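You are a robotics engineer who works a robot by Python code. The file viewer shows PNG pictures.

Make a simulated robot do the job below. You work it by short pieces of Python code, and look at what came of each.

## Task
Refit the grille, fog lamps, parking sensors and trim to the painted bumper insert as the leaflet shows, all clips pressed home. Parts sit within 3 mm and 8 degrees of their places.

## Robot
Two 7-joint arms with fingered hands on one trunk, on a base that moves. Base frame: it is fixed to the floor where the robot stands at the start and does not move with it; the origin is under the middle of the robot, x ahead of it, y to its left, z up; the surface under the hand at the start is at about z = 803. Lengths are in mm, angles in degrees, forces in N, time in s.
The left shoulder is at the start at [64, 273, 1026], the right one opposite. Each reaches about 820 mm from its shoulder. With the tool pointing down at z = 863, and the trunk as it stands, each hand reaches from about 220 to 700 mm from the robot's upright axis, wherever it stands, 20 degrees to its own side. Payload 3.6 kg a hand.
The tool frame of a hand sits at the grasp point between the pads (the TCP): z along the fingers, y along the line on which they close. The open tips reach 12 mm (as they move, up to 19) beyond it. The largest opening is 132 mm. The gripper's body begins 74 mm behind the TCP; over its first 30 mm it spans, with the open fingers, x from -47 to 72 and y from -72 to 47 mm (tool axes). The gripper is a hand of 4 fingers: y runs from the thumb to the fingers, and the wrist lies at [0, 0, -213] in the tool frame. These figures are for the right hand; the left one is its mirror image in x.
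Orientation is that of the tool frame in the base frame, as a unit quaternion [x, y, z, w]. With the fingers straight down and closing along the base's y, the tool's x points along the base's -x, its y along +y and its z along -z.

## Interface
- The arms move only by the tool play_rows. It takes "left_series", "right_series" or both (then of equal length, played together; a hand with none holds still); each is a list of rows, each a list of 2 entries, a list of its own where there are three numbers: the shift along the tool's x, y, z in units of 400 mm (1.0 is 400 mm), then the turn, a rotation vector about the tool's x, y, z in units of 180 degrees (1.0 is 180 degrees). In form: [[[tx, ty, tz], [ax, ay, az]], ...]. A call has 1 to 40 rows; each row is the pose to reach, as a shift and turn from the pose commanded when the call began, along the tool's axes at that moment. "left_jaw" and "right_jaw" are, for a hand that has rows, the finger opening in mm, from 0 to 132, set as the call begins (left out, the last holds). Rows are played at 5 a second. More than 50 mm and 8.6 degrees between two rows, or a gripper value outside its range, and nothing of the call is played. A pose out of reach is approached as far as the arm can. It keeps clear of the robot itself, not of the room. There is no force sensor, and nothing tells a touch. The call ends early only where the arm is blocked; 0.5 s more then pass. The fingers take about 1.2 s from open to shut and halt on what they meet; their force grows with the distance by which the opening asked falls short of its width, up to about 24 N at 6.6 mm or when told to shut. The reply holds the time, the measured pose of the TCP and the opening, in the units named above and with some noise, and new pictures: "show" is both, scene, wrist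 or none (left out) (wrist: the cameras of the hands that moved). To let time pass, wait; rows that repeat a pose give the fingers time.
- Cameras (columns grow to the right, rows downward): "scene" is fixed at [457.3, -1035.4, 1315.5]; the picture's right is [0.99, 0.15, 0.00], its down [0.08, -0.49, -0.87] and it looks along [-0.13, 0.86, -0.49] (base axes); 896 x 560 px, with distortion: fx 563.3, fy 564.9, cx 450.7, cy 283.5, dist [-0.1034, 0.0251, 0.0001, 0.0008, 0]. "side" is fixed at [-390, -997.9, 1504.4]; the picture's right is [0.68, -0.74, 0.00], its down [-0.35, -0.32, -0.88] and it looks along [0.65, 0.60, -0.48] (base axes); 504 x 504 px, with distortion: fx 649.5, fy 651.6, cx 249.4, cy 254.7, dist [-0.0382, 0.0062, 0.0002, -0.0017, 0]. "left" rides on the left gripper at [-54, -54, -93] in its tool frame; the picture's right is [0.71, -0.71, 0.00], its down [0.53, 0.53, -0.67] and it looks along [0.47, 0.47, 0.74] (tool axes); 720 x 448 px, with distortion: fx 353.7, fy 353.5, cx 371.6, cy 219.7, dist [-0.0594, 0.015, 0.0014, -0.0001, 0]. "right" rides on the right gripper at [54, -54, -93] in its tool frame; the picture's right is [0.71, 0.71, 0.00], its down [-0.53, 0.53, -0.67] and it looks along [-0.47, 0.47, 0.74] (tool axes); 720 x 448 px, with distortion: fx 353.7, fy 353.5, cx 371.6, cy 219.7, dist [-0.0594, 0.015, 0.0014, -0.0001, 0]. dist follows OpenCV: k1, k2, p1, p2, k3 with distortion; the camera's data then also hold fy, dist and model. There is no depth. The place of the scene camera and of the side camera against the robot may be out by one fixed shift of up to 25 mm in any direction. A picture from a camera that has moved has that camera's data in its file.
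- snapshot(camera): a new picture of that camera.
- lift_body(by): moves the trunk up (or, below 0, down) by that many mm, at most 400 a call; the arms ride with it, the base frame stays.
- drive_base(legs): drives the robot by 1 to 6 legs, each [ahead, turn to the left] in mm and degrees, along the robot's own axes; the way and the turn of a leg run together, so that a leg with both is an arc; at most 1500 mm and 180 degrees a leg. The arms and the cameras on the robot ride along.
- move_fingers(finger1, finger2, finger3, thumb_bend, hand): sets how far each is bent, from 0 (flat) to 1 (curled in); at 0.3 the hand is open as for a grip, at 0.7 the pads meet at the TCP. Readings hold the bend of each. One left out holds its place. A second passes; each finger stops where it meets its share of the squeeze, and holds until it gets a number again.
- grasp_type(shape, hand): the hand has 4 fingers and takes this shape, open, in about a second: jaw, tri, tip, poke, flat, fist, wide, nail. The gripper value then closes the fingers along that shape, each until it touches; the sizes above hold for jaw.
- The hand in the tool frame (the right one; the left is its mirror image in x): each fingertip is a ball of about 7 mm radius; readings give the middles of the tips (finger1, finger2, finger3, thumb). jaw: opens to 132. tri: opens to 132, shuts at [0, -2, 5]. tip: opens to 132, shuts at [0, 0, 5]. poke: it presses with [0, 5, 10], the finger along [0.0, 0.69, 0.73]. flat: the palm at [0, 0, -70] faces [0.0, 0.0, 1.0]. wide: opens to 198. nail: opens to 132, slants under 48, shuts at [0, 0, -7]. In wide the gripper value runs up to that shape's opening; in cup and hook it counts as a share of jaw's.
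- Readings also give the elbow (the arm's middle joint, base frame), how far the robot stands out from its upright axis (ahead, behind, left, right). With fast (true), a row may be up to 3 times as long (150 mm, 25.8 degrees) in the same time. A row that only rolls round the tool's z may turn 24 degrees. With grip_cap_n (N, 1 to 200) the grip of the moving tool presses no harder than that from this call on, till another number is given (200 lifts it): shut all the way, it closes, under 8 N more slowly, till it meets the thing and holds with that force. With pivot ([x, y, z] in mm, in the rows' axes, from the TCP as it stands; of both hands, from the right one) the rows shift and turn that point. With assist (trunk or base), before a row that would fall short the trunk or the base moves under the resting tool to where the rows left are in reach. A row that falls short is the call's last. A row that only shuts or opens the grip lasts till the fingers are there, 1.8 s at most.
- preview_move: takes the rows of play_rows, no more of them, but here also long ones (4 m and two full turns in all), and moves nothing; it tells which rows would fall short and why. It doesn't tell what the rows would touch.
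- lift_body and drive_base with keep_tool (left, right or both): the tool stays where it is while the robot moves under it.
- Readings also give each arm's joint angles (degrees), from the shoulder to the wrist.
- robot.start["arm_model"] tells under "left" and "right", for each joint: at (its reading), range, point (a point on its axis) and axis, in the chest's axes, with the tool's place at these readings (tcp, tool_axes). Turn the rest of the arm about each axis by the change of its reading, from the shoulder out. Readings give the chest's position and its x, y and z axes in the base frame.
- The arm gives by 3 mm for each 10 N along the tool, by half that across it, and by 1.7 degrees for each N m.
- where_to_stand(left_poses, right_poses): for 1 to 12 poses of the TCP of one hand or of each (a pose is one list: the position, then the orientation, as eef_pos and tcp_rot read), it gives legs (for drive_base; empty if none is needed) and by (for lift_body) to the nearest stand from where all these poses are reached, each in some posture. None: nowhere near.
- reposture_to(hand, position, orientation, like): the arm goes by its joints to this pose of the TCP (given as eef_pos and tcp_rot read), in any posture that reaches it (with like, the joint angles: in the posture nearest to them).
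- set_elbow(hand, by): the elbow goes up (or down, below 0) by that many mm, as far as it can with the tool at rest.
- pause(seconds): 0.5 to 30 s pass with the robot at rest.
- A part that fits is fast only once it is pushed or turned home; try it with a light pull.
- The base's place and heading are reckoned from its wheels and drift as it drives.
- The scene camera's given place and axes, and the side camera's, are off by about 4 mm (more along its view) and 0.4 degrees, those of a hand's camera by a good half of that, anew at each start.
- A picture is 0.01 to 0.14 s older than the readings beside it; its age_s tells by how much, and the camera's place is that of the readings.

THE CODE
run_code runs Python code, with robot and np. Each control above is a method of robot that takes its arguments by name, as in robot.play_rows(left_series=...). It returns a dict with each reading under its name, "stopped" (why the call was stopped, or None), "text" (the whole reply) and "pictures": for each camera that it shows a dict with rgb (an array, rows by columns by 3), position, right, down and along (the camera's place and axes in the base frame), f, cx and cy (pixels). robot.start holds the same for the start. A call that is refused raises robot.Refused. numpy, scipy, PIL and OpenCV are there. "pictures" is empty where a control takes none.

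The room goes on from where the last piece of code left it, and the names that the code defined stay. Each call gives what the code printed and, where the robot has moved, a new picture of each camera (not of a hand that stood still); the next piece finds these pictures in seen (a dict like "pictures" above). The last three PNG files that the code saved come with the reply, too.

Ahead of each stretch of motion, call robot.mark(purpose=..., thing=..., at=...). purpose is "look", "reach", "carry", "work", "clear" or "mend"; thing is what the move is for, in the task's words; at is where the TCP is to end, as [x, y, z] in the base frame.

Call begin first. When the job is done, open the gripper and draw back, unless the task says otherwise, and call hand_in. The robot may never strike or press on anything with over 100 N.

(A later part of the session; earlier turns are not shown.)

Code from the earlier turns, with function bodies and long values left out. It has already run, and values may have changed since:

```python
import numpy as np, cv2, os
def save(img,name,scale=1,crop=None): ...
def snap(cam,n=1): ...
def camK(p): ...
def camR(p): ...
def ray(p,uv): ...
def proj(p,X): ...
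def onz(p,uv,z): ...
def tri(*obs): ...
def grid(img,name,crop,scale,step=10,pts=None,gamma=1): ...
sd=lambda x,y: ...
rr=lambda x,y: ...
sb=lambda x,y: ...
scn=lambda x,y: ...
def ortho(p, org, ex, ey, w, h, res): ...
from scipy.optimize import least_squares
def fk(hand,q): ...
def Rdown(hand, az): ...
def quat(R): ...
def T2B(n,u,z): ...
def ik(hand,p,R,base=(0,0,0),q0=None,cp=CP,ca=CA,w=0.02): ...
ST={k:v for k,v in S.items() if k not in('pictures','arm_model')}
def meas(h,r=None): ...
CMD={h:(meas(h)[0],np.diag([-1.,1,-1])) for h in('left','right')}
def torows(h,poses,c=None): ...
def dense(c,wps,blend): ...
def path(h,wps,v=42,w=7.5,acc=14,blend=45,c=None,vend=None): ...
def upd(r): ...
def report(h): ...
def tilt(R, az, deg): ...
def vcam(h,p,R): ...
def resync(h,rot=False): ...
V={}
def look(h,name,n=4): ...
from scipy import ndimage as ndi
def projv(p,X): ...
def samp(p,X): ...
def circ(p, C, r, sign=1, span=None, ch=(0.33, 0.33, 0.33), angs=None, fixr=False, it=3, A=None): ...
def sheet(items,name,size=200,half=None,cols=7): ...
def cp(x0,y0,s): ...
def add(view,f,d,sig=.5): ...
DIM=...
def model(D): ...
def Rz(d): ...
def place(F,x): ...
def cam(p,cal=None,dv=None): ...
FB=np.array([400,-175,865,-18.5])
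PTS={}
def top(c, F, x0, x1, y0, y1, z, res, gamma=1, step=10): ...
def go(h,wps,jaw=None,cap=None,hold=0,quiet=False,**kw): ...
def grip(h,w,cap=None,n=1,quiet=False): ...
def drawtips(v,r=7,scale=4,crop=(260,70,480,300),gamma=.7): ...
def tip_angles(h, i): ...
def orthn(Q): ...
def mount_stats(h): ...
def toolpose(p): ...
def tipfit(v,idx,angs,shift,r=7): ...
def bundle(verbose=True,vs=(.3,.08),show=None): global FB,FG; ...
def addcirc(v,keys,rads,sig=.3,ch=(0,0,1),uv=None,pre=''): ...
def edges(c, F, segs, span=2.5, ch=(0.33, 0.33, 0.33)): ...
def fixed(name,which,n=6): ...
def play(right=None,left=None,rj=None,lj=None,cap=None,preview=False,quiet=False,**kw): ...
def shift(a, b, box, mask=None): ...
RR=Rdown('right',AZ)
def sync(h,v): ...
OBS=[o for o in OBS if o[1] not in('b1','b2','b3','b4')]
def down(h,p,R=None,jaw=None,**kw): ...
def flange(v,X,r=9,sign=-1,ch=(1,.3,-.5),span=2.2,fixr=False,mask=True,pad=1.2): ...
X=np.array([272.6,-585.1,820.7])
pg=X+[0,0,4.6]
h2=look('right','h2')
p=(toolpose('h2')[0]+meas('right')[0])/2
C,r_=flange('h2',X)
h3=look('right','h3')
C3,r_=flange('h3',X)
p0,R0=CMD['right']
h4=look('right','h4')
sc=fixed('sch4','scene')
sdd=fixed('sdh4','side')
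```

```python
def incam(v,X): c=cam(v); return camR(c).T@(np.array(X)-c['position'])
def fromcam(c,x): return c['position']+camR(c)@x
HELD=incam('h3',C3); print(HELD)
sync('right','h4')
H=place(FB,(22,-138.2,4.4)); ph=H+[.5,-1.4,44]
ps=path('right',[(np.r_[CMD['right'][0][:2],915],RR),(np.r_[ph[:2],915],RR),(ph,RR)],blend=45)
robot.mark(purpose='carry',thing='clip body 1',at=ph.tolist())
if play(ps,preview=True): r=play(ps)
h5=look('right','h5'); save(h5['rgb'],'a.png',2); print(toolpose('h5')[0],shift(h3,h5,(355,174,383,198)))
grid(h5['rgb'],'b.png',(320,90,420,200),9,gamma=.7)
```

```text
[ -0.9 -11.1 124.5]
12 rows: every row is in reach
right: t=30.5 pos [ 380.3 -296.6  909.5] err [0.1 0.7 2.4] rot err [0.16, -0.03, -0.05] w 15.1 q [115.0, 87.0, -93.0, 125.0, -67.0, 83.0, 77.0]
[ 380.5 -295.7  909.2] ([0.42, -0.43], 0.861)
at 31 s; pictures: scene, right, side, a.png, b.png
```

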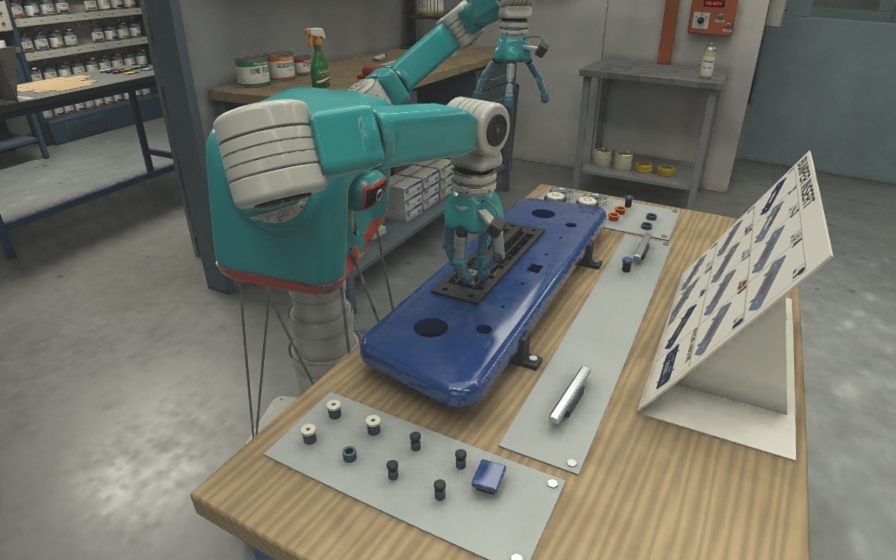

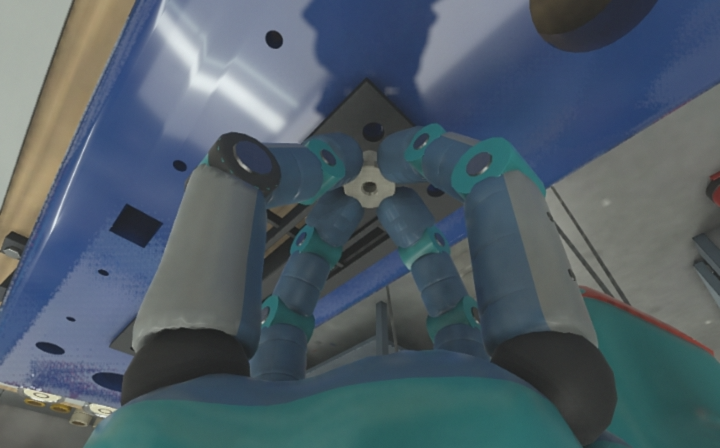

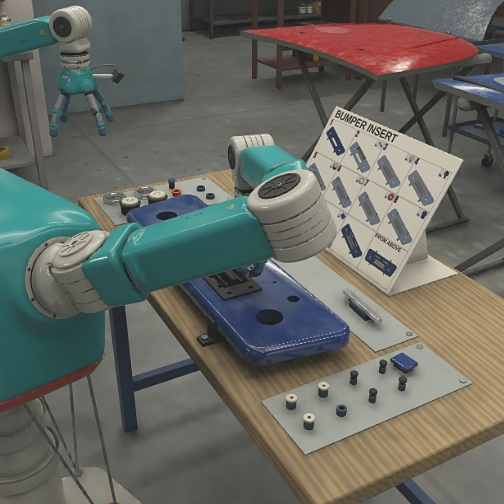

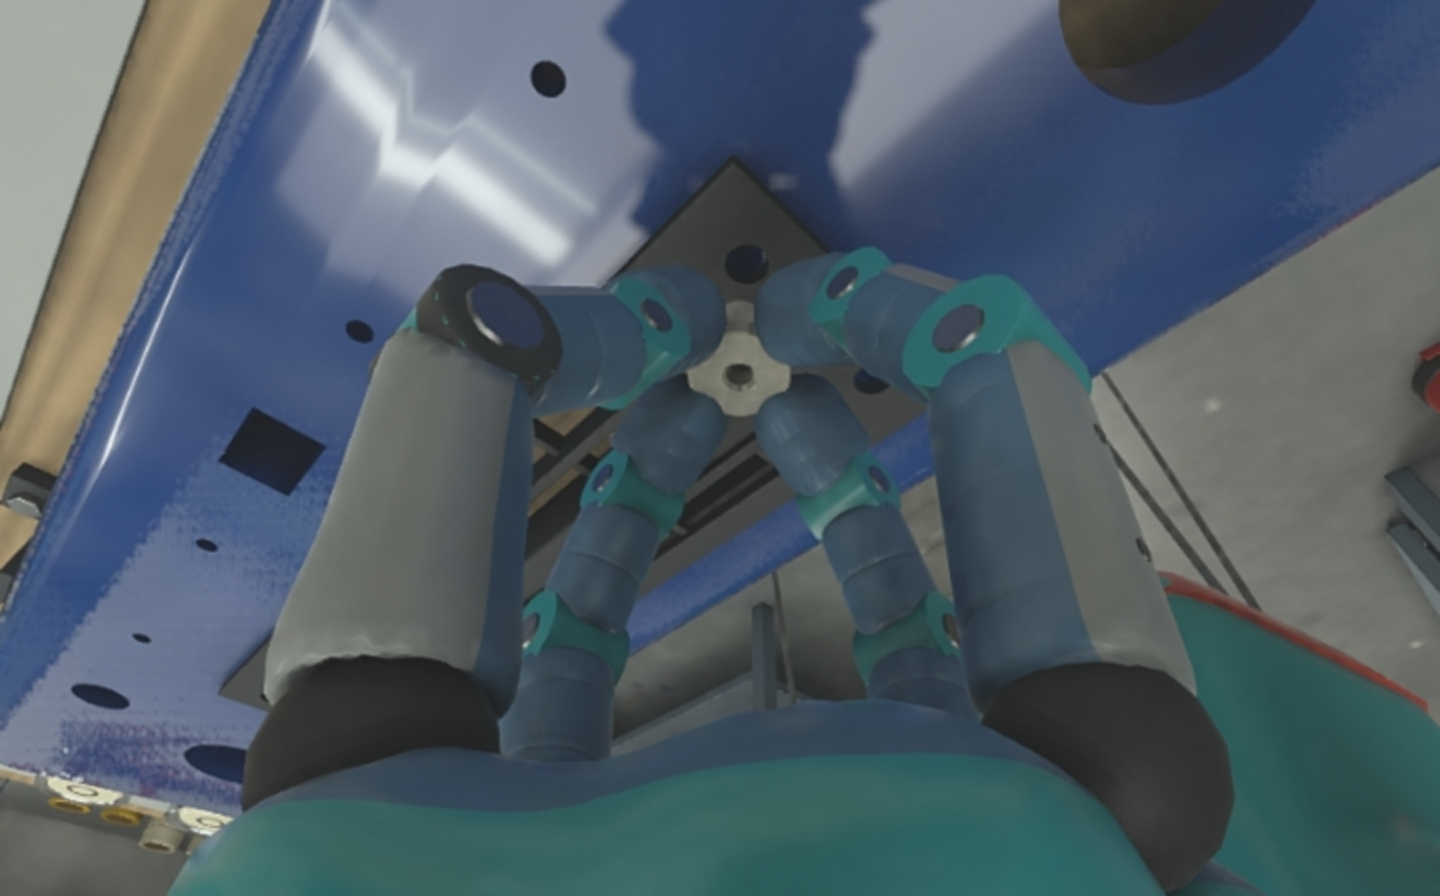

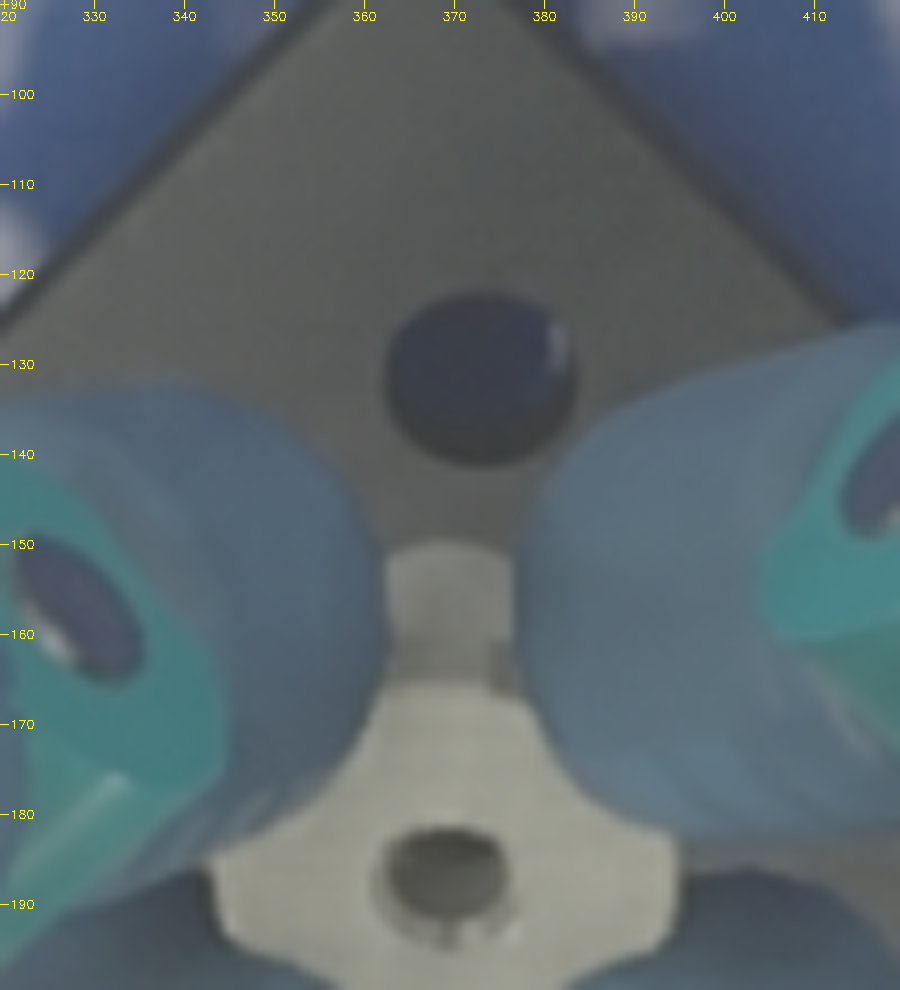

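```python
def handmask(v,grow=1.0):
    c=cam(v);p,R=toolpose(v);m=np.zeros(c['rgb'].shape[:2],np.uint8)
    for i,t in enumerate(c['tips']):
        rad=np.hypot(t[0],t[1]);d=np.array([t[0],t[1],0])/max(rad,1e-6);f=np.clip((rad-7)/66,0,1)
        pts=[(d*rad+[0,0,t[2]],10),(d*(rad+10-6*f)+[0,0,-7-3*f],11),(d*(38+33*f)+[0,0,-31-1*f],12.5),(d*(33+8*f)+[0,0,-70],12)]
        for (a,ra),(b,rb) in zip(pts[:-1],pts[1:]):
            for s in np.linspace(0,1,14):
                X=p+R@(a+(b-a)*s);dep=(X-c['position'])@c['along'];uv=projv(c,X)[0]
                cv2.circle(m,(int(uv[0]),int(uv[1])),int(grow*(ra+(rb-ra)*s)*354/dep),1,-1)
    poly=np.array([(70,448),(110,385),(200,365),(300,368),(370,347),(440,343),(520,360),(620,390),(650,448)])
    if c['hand']=='left': poly=np.c_[743-poly[:,0],poly[:,1]+28]
    cv2.fillPoly(m,[poly.astype(np.int32)],1)
    return m
def visible(c,m,X,mg=4):
    uv=projv(c,X);ok=(uv[:,0]>mg)&(uv[:,0]<719-mg)&(uv[:,1]>mg)&(uv[:,1]<447-mg)&((np.reshape(X,(-1,3))-c['position'])@c['along']>20)
    u=np.clip(uv,0,[719,447]).round().astype(int);return ok&(m[u[:,1],u[:,0]]==0)
RAD=dict(trimR1=3.05,trimR2=3.05,trimL1=3.05,trimL2=3.05,sensR=11,sensL=11,fogR=24.2,fogL=24.2)
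def detect(v,keys=None,tow=True,m=None,c=None):
    c=c or cam(v);m=handmask(v) if m is None else m;B,_=model(DIM);out=[];dots=[]
    for k in (RAD if keys is None else keys):
        r=RAD[k];X=place(FB,B[k]);a=np.arange(0,360,4.);ring=np.c_[np.cos(np.radians(a)),np.sin(np.radians(a)),0*a]
        ok=visible(c,m,X+(r+1.5)*ring)&visible(c,m,X+(r-1)*ring)
        if ok.mean()<(.85 if r<5 else .4): continue
        el=np.degrees(np.arcsin((c['position'][2]-X[2])/np.linalg.norm(c['position']-X)))
        if r<5:   # start from the darkest spot
            g=np.mgrid[-5:5.1:.5,-5:5.1:.5].reshape(2,-1).T;I=samp(c,X+np.c_[g,0*g[:,0]])[:,2].reshape(21,21);I=ndi.gaussian_filter(I,3,mode='nearest');X=X+np.r_[g[I.argmin()],0]
        C,r_=circ(c,X,r,ch=(0,0,1),angs=a[ok],span=2.2 if r<5 else 3.5,fixr=ok.mean()<.7,it=4)
        mmpx=np.linalg.norm(C-c['position'])/354
        if abs(r_-r)>.7 or circ.res>.6*mmpx: continue
        out.append((k,projv(c,C)[0],.25 if ok.mean()>.85 else .5));dots+=list(circ.pts[::3])
    if tow:
        wa,wh,wb=DIM['wa'],DIM['wh'],DIM['wb'];E={}
        for nm_,p0,p1,nr in(('f',(wa+wh,-wb+3,0),(wa+wh,wb-3,0),(1,0,0)),('n',(wa-wh,-wb+3,0),(wa-wh,wb-3,0),(-1,0,0)),('L',(wa-wh+3,wb,0),(wa+wh-3,wb,0),(0,1,0)),('R',(wa-wh+3,-wb,0),(wa+wh-3,-wb,0),(0,-1,0))):
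            L=np.linspace(p0,p1,13);ok=visible(c,m,place(FB,L+2*np.array(nr)))&visible(c,m,place(FB,L-2*np.array(nr)))
            if ok.sum()>=4: E[nm_]=edges(c,FB,[(L[ok][0],L[ok][-1],nr,1)],span=3,ch=(0,0,1))[0]
        for f,sf in(('f',1),('n',-1)):
            for s,sg in(('L',1),('R',-1)):
                if f in E and s in E and np.isfinite(E[f]+E[s]):
                    X=place(FB,(wa+sf*(wh+E[f]),sg*(wb+E[s]),0))
                    if visible(c,m,X)[0]: out.append(('t'+s+f,projv(c,X)[0],.35));dots.append(X)
    return out,dots
def localize(v,obs,pts=None,sp=1.0,sr=.12,verbose=True):
    B,_=model(DIM);X=np.array([(pts or {}).get(k) if k in (pts or {}) else place(FB,B[k]) for k,_,_ in obs]);U=np.array([o[1] for o in obs]);sg=np.array([o[2] for o in obs])[:,None]
    s=least_squares(lambda d:np.r_[((projv(cam(v,dv=d),X)-U)/sg).ravel(),d[:3]/sp,d[3:]/sr],np.zeros(6),loss='soft_l1',f_scale=1.5)
    c=cam(v,dv=s.x);e=projv(c,X)-U
    if verbose: print(v,'dv',np.round(camR(c)@s.x[:3],2).tolist(),np.round(s.x[3:],2).tolist(),{o[0]:np.round(q,1).tolist() for o,q in zip(obs,e)})
    V[v]['dv']=s.x; return c
def overlay(v,name,dots,m=None,scale=2,c=None):
    im=V[v]['rgb'].copy();c=c or cam(v)
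    if m is not None: im[cv2.morphologyEx(m,cv2.MORPH_GRADIENT,np.ones((2,2),np.uint8))>0]=(255,255,0)
    grid(im,name,(0,0,720,448),scale,step=0,pts=projv(c,dots) if len(dots) else None)
def loc(X): return Rz(FB[3]).T@(np.array(X)-FB[:3])
ob,dots=detect('h5'); overlay('h5','a.png',dots,handmask('h5'))
c=localize('h5',ob)
OBS+=[('h5',k,uv,s) for k,uv,s in ob]
bundle(vs=(.5,.1),show=['h5','h1','g1','g2','r0','sc0','sd0'])
c=localize('h5',ob)
for z in(4,5):
    C,r_=circ(c,onz(c,(373,131.6),FB[2]+z),4.6);print('hole',loc(C),r_)
print('held',loc(fromcam(c,HELD)))
```

```text
h5 dv [0.02, -0.33, -1.15] [-0.0, 0.12, -0.17] {'trimR1': [-0.1, -0.0], 'trimL1': [-0.1, -0.1], 'trimL2': [-0.2, -0.0], 'sensL': [0.1, 0.1], 'fogL': [0.2, 0.1], 'tLf': [0.3, -0.2], 'tRf': [0.2, 0.5], 'tLn': [0.1, -0.2]}
g1 rms 0.15 [] [0.46, 0.39, -0.23, -0.03, 0.02, -0.02]
g2 rms 0.22 [] [-0.73, -0.38, 0.3, 0.02, -0.04, 0.04]
h1 rms 0.19 [] [-0.19, 0.45, -0.41, -0.07, -0.09, 0.02]
h5 rms 0.11 [] [0.06, -0.49, 0.23, 0.02, 0.1, -0.09]
r0 rms 0.29 [] [0.22, -0.03, -0.15, 0.02, -0.01, 0.03]
sc0 rms 0.26 [] 
sd0 rms 0.25 [] 
FB [403.47, -157.56, 858.72, -18.84] [0.47, 0.68, 0.69, 0.09]
FG [601.62, -225.02, 814.17, -18.84] [0.52, 0.69, 0.82, 0.1]
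{'fog': 235.5, 'sa': 74.0, 'sb': 205.3, 'ta': 74.1, 't1': 58.0, 't2': 138.3, 'ra': 22.1, 'rb': 138.2, 'oa': 32.7, 'ob': 120.7, 'wa': 74.0, 'wh': 10.4, 'wb': 14.2, 'ga': 39.8, 'gb': 151.9, 'bw': 5.3, 'bl': 118.2, 'bh': 12.0, 'fa': 5.9}
scene [4.23, 9.97, 12.36, 0.06, 0.14, 0.03] [1.62, 1.12, 1.36, 0.07, 0.11, 0.09]
side [-0.69, 7.7, 9.2, -0.02, 0.14, -0.25] [2.42, 2.15, 2.35, 0.09, 0.11, 0.13]
right [0.6, 2.38, 0.89, -0.18, 0.11, 0.08] [0.3, 0.33, 0.66, 0.08, 0.08, 0.09]
left [-1.23, -0.33, 1.78, -0.05, -0.03, 0.07] [0.9, 0.86, 1.32, 0.2, 0.24, 0.23]
h5 dv [0.04, -0.22, -0.7] [0.0, 0.08, -0.11] {'trimR1': [-0.0, -0.0], 'trimL1': [0.0, -0.1], 'trimL2': [-0.1, 0.0], 'sensL': [0.1, 0.1], 'fogL': [0.2, 0.1], 'tLf': [0.0, -0.2], 'tRf': [-0.0, 0.2], 'tLn': [0.1, -0.1]}
hole [  20.9 -138.7    4. ] 4.783777708491383
hole [  21.3 -139.     5. ] 4.749576380490873
held [  21.8 -137.3   44.2]
at 31 s; pictures: a.png
```

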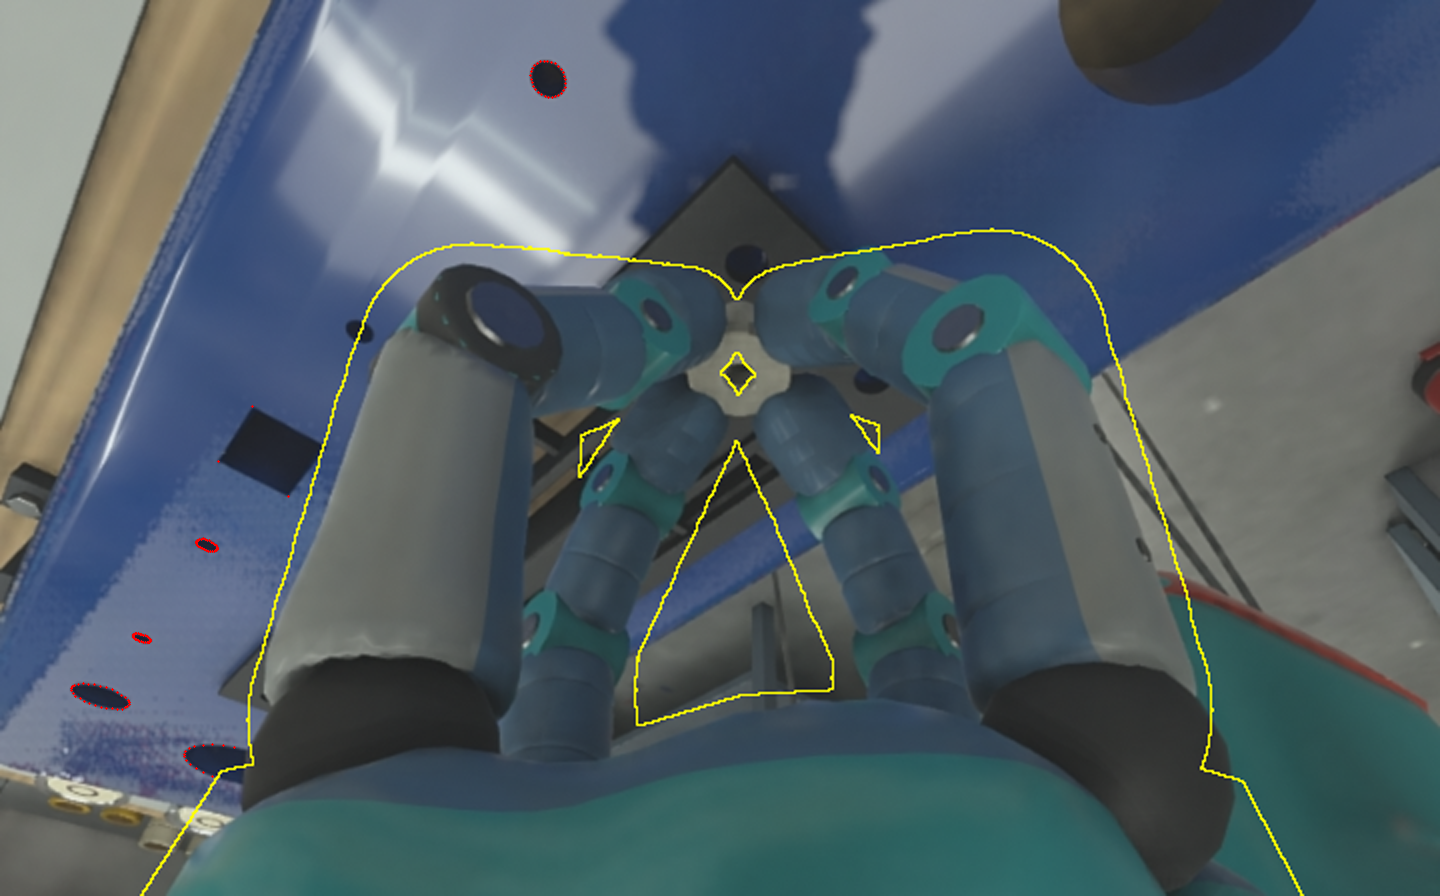

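```python
def outline(c,X,r): a=np.radians(np.arange(0,360,5.)); return projv(c,X+r*np.c_[np.cos(a),np.sin(a),0*a])
c4=cam('h4');Xf=fromcam(c4,HELD);print(Xf,projv(cam('sch4'),Xf),projv(cam('sdh4'),Xf))
for L in(15,17,19,21):
    print(L,[np.round([outline(c4,Xf-[0,0,L],r)[:,1].min(),outline(cam('sch4'),Xf-[0,0,L],r)[:,1].max(),outline(cam('sdh4'),Xf-[0,0,L],r)[:,1].max()],1).tolist() for r in(3,4)])
c1=cam('h1',dv=V['h1']['dv'])
for z in(801,802,803,804,805): print(z,outline(c1,np.r_[PTS['b4'][:2],z],7.6)[:,1].min(),np.ptp(outline(c1,np.r_[PTS['b4'][:2],z],7.6)[:,0]))
print(tri((c1,rr(764,588)),(cam('sc0'),scn(245,215)),(cam('sd0'),sd(604,692))))
```

```text
[ 272.2 -585.2  860.2] [[344.1 421.3]] [[343.9 384. ]]
15 [[157.8, 433.0, 393.1], [155.6, 433.6, 393.6]]
17 [[155.0, 434.3, 394.2], [152.8, 434.9, 394.6]]
19 [[152.3, 435.6, 395.2], [150.0, 436.2, 395.6]]
21 [[149.6, 436.9, 396.2], [147.3, 437.5, 396.7]]
801 108.67122642170158 33.75534961101147
802 109.6691447129434 33.91720998719421
803 110.67710961204891 34.08059622997922
804 111.69527106835687 34.24552944954041
805 112.72378196746828 34.41203113535147
(array([ 211.1, -474. ,  801.9]), [array([-1.7,  0. ]), array([-0.9,  0.2]), array([ 0.1, -0. ])])
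at 31 s; pictures: none, as the robot has not moved
```

```python
def handmask(v,grow=1.0):
    c=cam(v);p,R=toolpose(v);m=np.zeros(c['rgb'].shape[:2],np.uint8)
    for i,t in enumerate(c['tips']):
        rad=np.hypot(t[0],t[1]);d=np.array([t[0],t[1],0])/max(rad,1e-6);f=np.clip((rad-7)/66,0,1)
        pts=[(d*(rad+1)+[0,0,t[2]],9.5),(d*(rad+10-6*f)+[0,0,-7-3*f],10),(d*(36+33*f)+[0,0,-33-1*f],10.5),(d*(32+9*f)+[0,0,-70],10)]
        for (a,ra),(b,rb) in zip(pts[:-1],pts[1:]):
            for s in np.linspace(0,1,14):
                X=p+R@(a+(b-a)*s);dep=(X-c['position'])@c['along'];uv=projv(c,X)[0]
                cv2.circle(m,(int(uv[0]),int(uv[1])),int(grow*(ra+(rb-ra)*s)*354/dep),1,-1)
    poly=np.array([(70,448),(110,385),(200,365),(300,368),(370,347),(440,343),(520,360),(620,390),(650,448)])
    if c['hand']=='left': poly=np.c_[743-poly[:,0],poly[:,1]+28]
    cv2.fillPoly(m,[poly.astype(np.int32)],1)
    return m
def see(h,name,pic='a.png',keys=None,add_=True,**kw):
    look(h,name); ob,dots=detect(name,keys,**kw)
    c=localize(name,ob)
    if add_: OBS.extend([(name,k,uv,s) for k,uv,s in ob])
    if pic: overlay(name,pic,dots,handmask(name))
    return c
def rel(d): return Rz(FB[3])@np.array(d,float)
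HELD=HELD+np.array([.12,-.05,0])
held=loc(fromcam(cam('h5',dv=V['h5']['dv']),HELD));tgt=np.array([21.8,-138.4,26.])
p=CMD['right'][0]+rel(tgt-held)
robot.mark(purpose='carry',thing='clip body 1',at=p.tolist())
down('right',p,v=10,acc=6)
c=see('right','h6'); print('held',loc(fromcam(c,HELD)))
```

```text
right: t=31.8 pos [ 380.  -297.9  890.9] err [0.  0.4 1.9] rot err [0.09, 0.07, -0.05] w 15.0 q [113.0, 87.0, -94.0, 126.0, -70.0, 81.0, 78.0]
h6 dv [-0.14, -0.33, 0.21] [-0.01, 0.01, -0.07] {'trimR1': [0.1, 0.0], 'trimR2': [-0.1, 0.1], 'trimL1': [-0.0, -0.1], 'trimL2': [-0.1, -0.0], 'sensL': [0.0, 0.0], 'fogR': [-0.1, -0.3], 'tLf': [0.1, -0.2], 'tRf': [-0.1, 0.1], 'tLn': [0.1, -0.1], 'tRn': [-0.0, 0.2]}
held [  21.4 -138.    25.8]
at 32 s; pictures: scene, right, side, a.png
```

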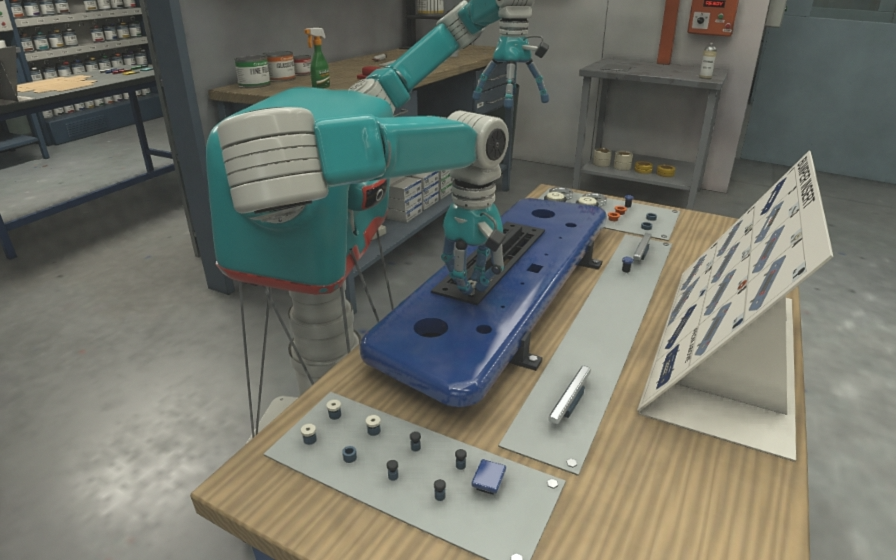

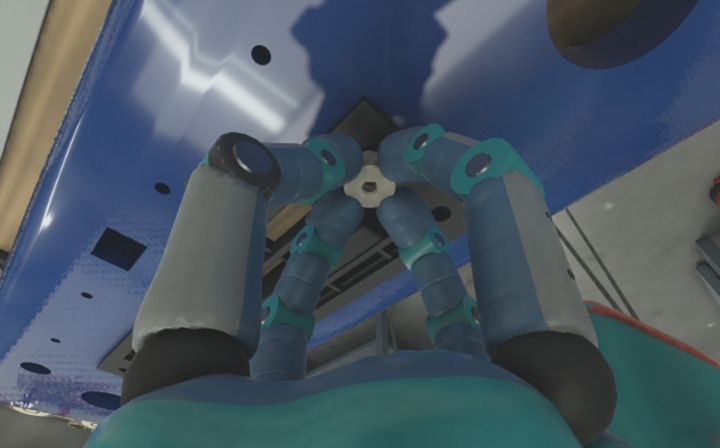

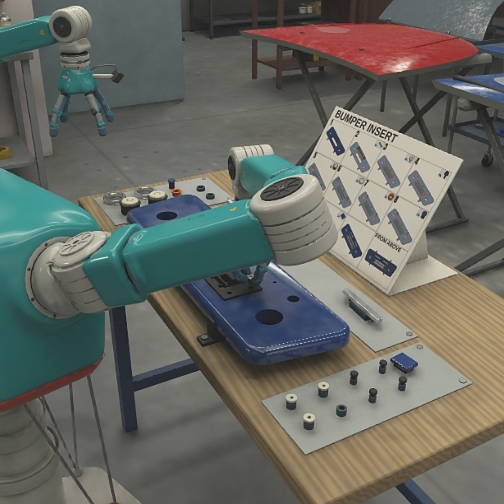

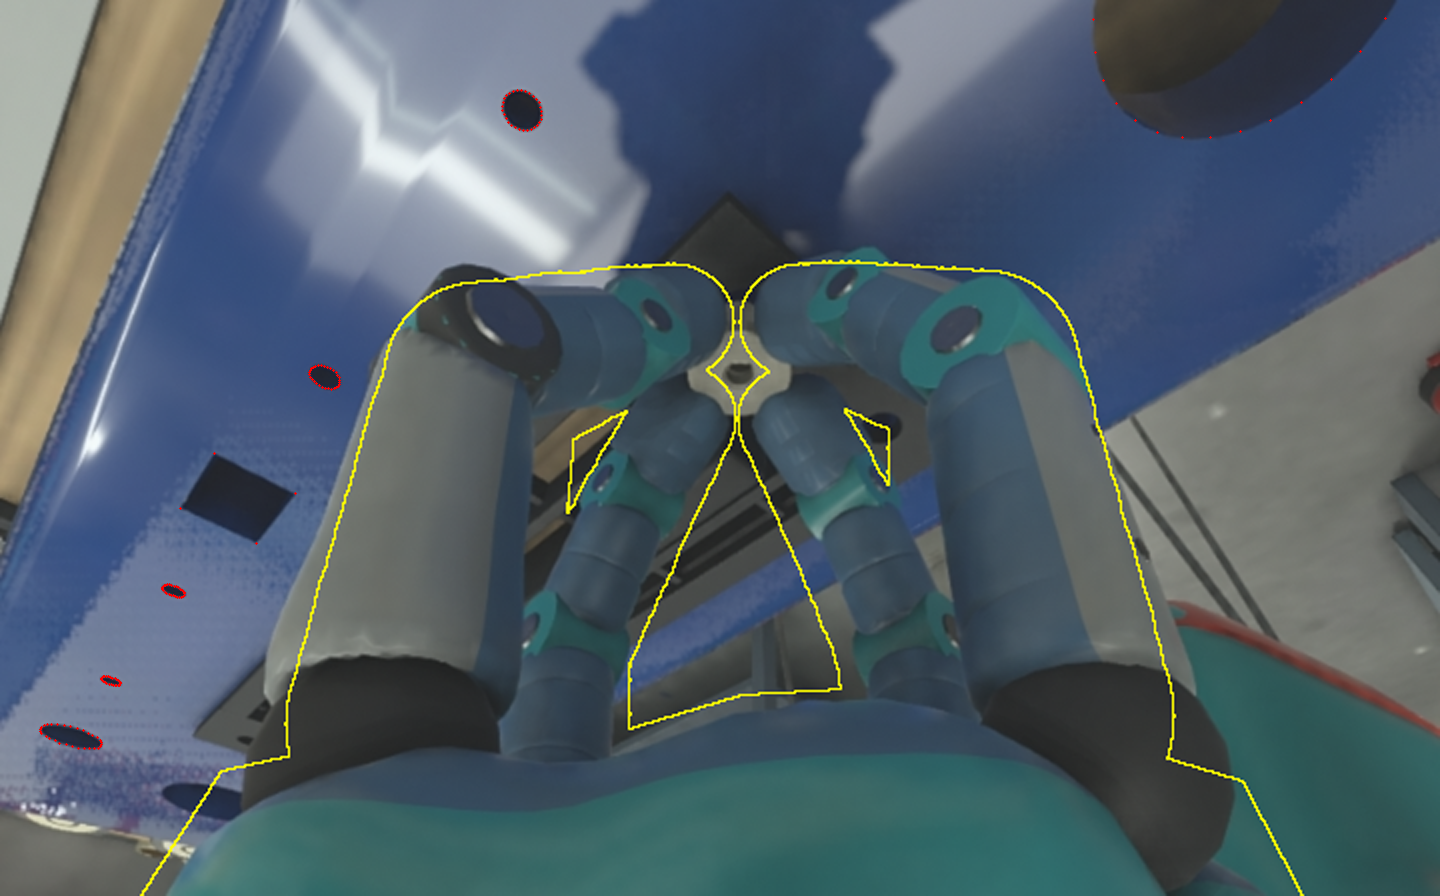

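```python
def feed(h,d,n,jaw=None,cap=None,lead=2):
    p0,R0=CMD[h];d=np.array(d,float)
    ps=[(p0+np.r_[d[:2]*min(1,(i+1)/lead),d[2]*(i+1)/n],R0) for i in range(n)]
    return play(**{h:ps,h[0]+'j':jaw},cap=cap)
held=loc(fromcam(c,HELD));tgt=np.array([21.8,-138.4,14.5])
robot.mark(purpose='carry',thing='clip body 1',at=(CMD['right'][0]+rel(tgt-held)).tolist())
feed('right',rel(tgt-held),5)
c=see('right','h7'); print('held',loc(fromcam(c,HELD)),ST['right_fingertips'])
save(np.hstack([grid(V[v]['rgb'],'b.png',(320,120,420,230),7,gamma=.7) for v in('h6','h7')]),'b.png');os.remove('a.png')
```

```text
right: t=33.3 pos [ 379.6 -297.1  879. ] err [-0.6  1.7  1.3] rot err [0.09, 0.07, -0.05] w 13.9 q [114.0, 86.0, -97.0, 126.0, -71.0, 79.0, 78.0]
h7 dv [0.61, 1.08, -0.86] [0.03, -0.01, -0.05] {'trimR1': [0.1, 0.2], 'trimR2': [-0.1, 0.1], 'trimL1': [0.1, -0.0], 'trimL2': [-0.2, -0.0], 'sensL': [-0.0, -0.0], 'fogR': [-0.1, -1.1], 'tLf': [0.1, -0.2], 'tRf': [-0.0, 0.0], 'tLn': [0.2, -0.1], 'tRn': [0.0, 0.1]}
held [  21.9 -138.4   14.8] [[6.7, 0.2, 2.4], [-0.5, 6.9, 1.8], [-7.3, 0.2, 1.6], [-0.2, -9.1, 3.0]]
at 33 s; pictures: scene, right, side, b.png
```

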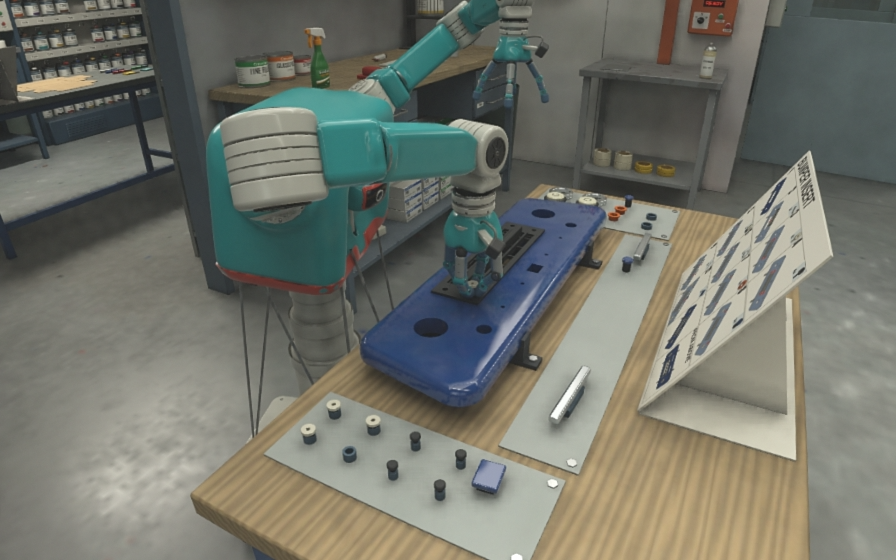

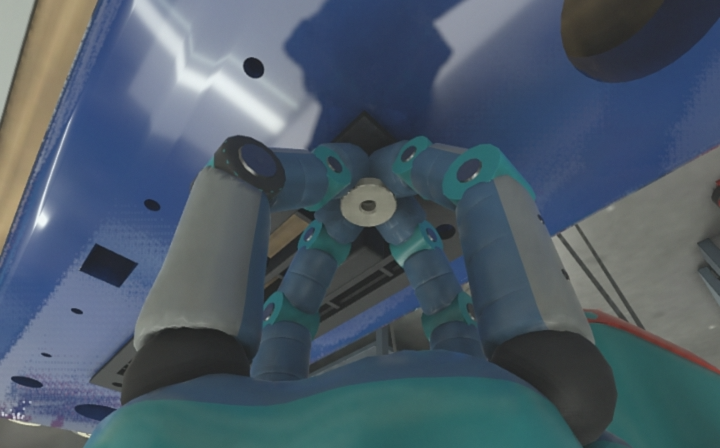

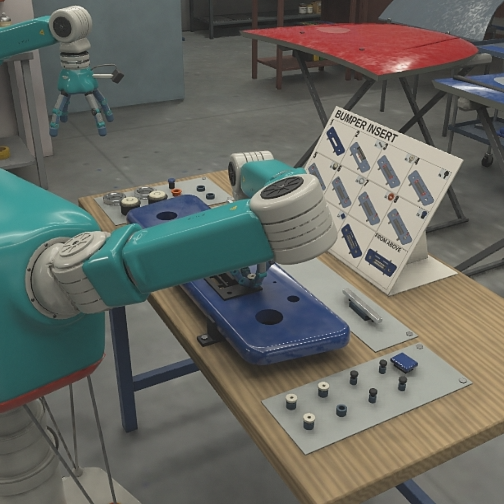

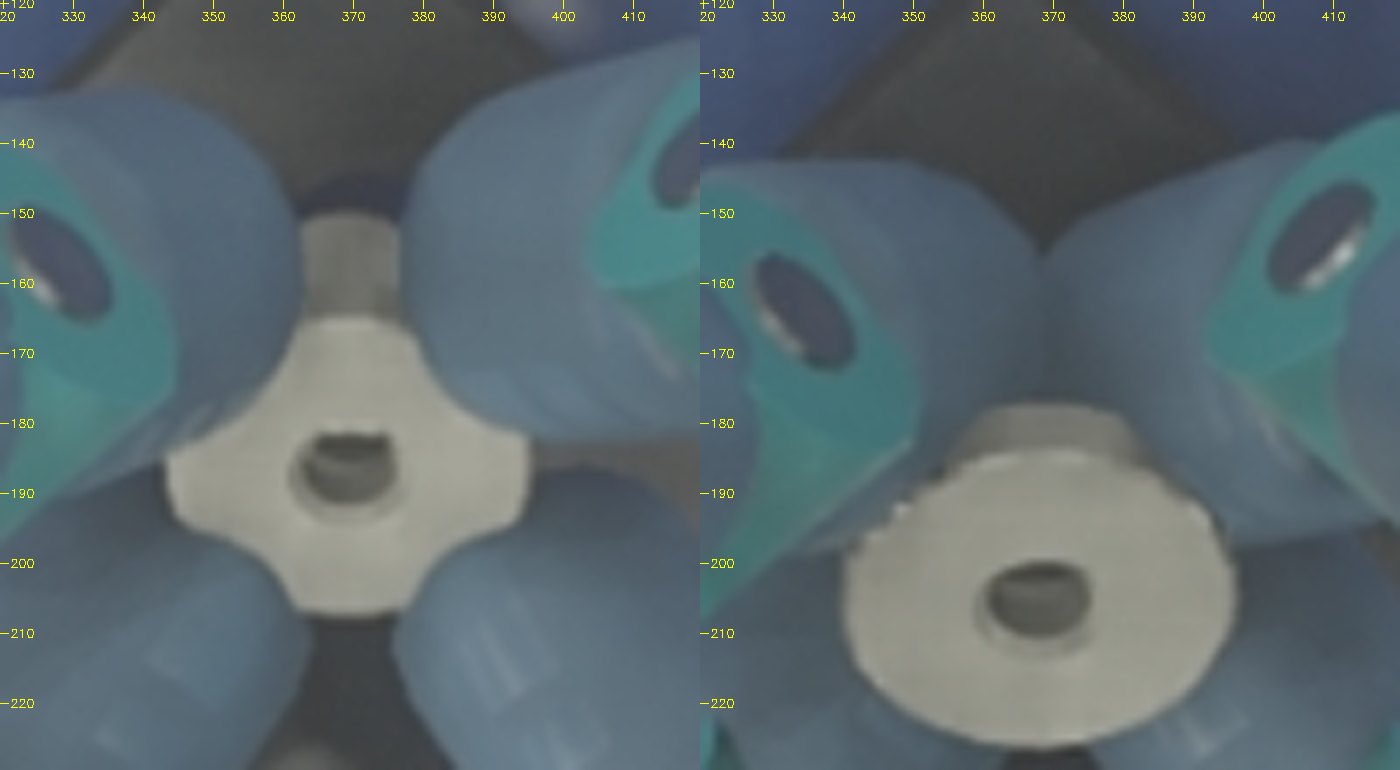

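```python
def sized(c,uv,r,z0,sign=-1,ch=(1,.3,-.5),angs=None,span=1.5):
    z=z0
    for i in range(4):
        C,r_=circ(c,onz(c,uv,z),r,sign=sign,ch=ch,angs=angs,span=span);uv=projv(c,C)[0]
        z=c['position'][2]-(c['position'][2]-z)*r/r_
    return onz(c,uv,z),circ.res
C,res=sized(c,(368,205),8.9,FB[2]+22);print(loc(C),res)
sc=fixed('sch7','scene');sdd=fixed('sdh7','side')
print(projv(sc,C),projv(sdd,C))
save(np.hstack([grid(sc['rgb'],'b.png',(445,262,505,312),12,pts=outline(sc,C,9)[::4]),grid(sdd['rgb'],'b.png',(220,260,280,310),12,pts=outline(sdd,C,9)[::4])]),'b.png')
save(top(c,FB+[0,0,4.4,0],-45,50,-165,-100,0,.1,.6),'a.png')
```

```text
[  23.7 -139.6   27.3] 0.11198236242071147
[[471.9 283.1]] [[251.5 275.9]]
at 33 s; pictures: b.png, a.png
```

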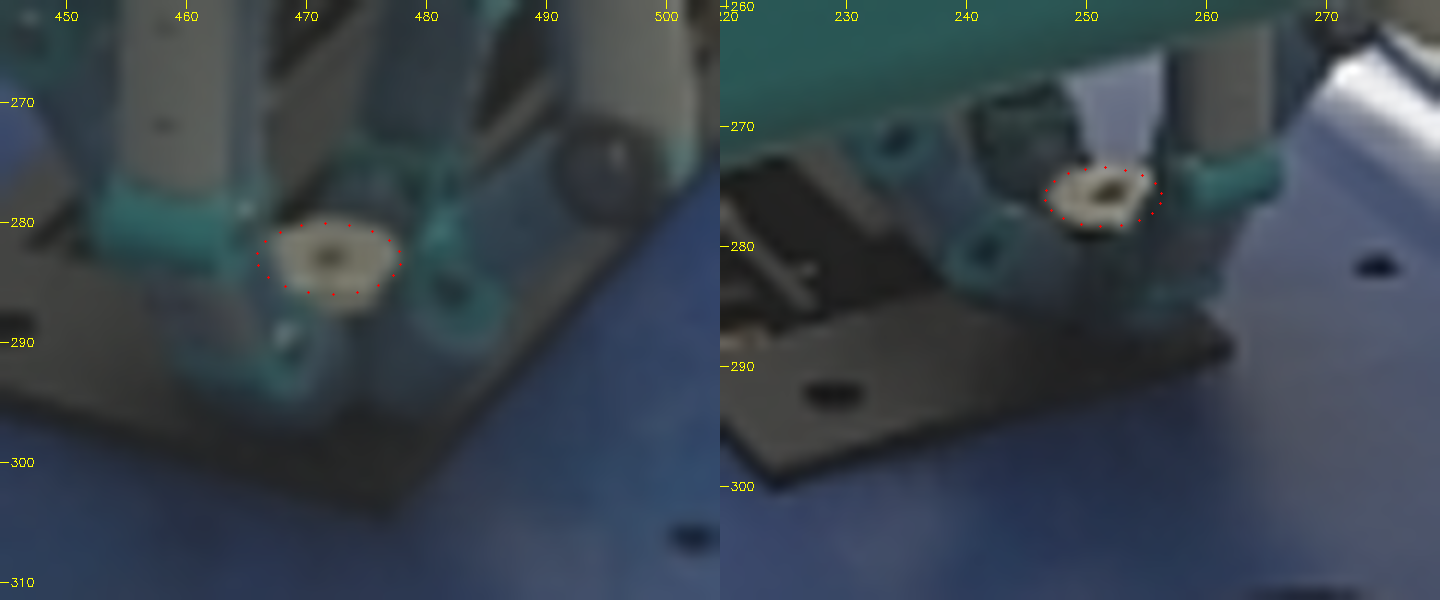

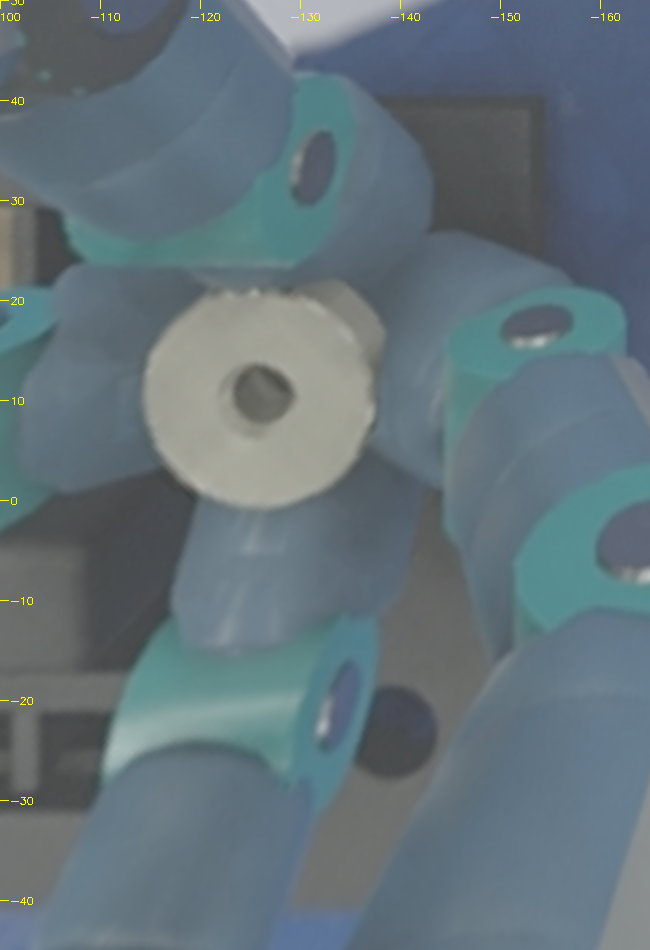

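```python
def axis(v):
    c=cam(v,dv=V[v].get('dv'));p,R=toolpose(v);c0=cam(v)
    return fromcam(c,camR(c0).T@(p-c0['position']))
print('axis',loc(axis('h7')))
robot.mark(purpose='mend',thing='clip body 1',at=(CMD['right'][0]+rel((-1.7,1.0,-1.5))).tolist())
feed('right',rel((-1.7,1.0,-1.5)),2)
c=see('right','h8',pic=None); print('axis',loc(axis('h8')),ST['right_fingertips'])
C,res=sized(c,(368,205),8.9,FB[2]+25);print('flange',loc(C),res)
```

```text
axis [  23.  -139.5   20.4]
right: t=34.0 pos [ 378.9 -294.7  877.6] err [-0.1  2.6  1.4] rot err [0.09, 0.07, -0.21] w 13.8 q [114.0, 86.0, -97.0, 127.0, -71.0, 79.0, 78.0]
h8 dv [0.56, 0.58, 0.41] [0.02, -0.02, 0.0] {'trimR1': [0.1, 0.0], 'trimR2': [-0.1, 0.1], 'trimL1': [-0.1, -0.1], 'trimL2': [-0.1, -0.0], 'sensL': [0.1, 0.0], 'fogR': [-0.1, -0.2], 'fogL': [0.0, -0.0], 'tLf': [0.1, -0.1], 'tRf': [-0.0, 0.1], 'tLn': [0.2, -0.1], 'tRn': [0.0, 0.2]}
axis [  21.7 -138.1   18.9] [[6.7, 0.2, 2.4], [-0.5, 6.9, 1.8], [-7.3, 0.2, 1.6], [0.5, -9.4, 2.5]]
flange [  22.4 -138.2   25.9] 0.11577306196628534
at 34 s; pictures: scene, side
```

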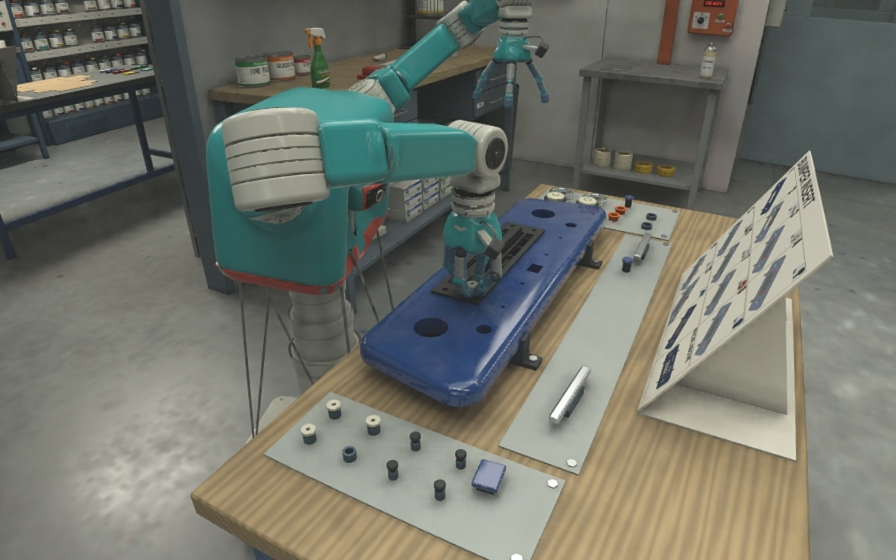

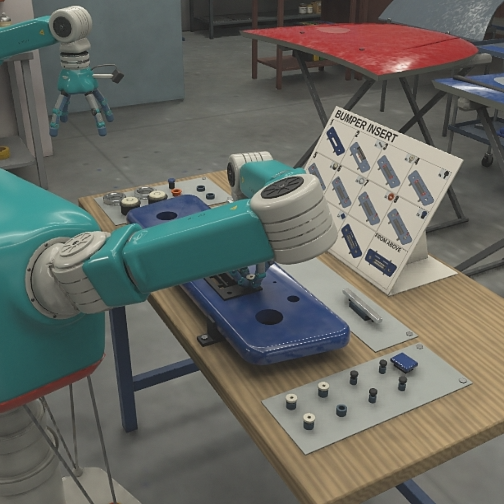

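```python
robot.mark(purpose='mend',thing='clip body 1',at=(CMD['right'][0]+rel((-.3,-.4,0))).tolist())
feed('right',rel((-.3,-.4,0)),2,jaw=19,lead=1)
c=see('right','h9',pic=None); print('axis',loc(axis('h9')),ST['right_fingertips'])
grid(c['rgb'],'b.png',(300,110,440,250),7,gamma=.7)
```

```text
right: t=35.3 pos [ 378.5 -294.9  877.7] err [-0.   2.7  1.5] rot err [0.09, 0.07, -0.21] w 19.1 q [114.0, 86.0, -97.0, 127.0, -71.0, 79.0, 78.0]
h9 dv [0.43, 0.72, 0.38] [0.03, -0.01, -0.0] {'trimR1': [0.1, 0.0], 'trimR2': [-0.1, 0.1], 'trimL1': [0.0, -0.1], 'trimL2': [-0.1, -0.0], 'sensL': [0.1, -0.0], 'fogR': [-0.1, -0.2], 'fogL': [-0.0, -0.0], 'tLf': [0.1, -0.1], 'tRf': [-0.0, 0.1], 'tLn': [0.1, -0.1], 'tRn': [-0.0, 0.1]}
axis [  21.3 -138.4   18.9] [[14.4, 0.0, 3.7], [0.4, 13.3, 3.4], [-14.1, -0.4, 3.7], [0.9, -13.7, 4.8]]
at 35 s; pictures: scene, right, side, b.png
```

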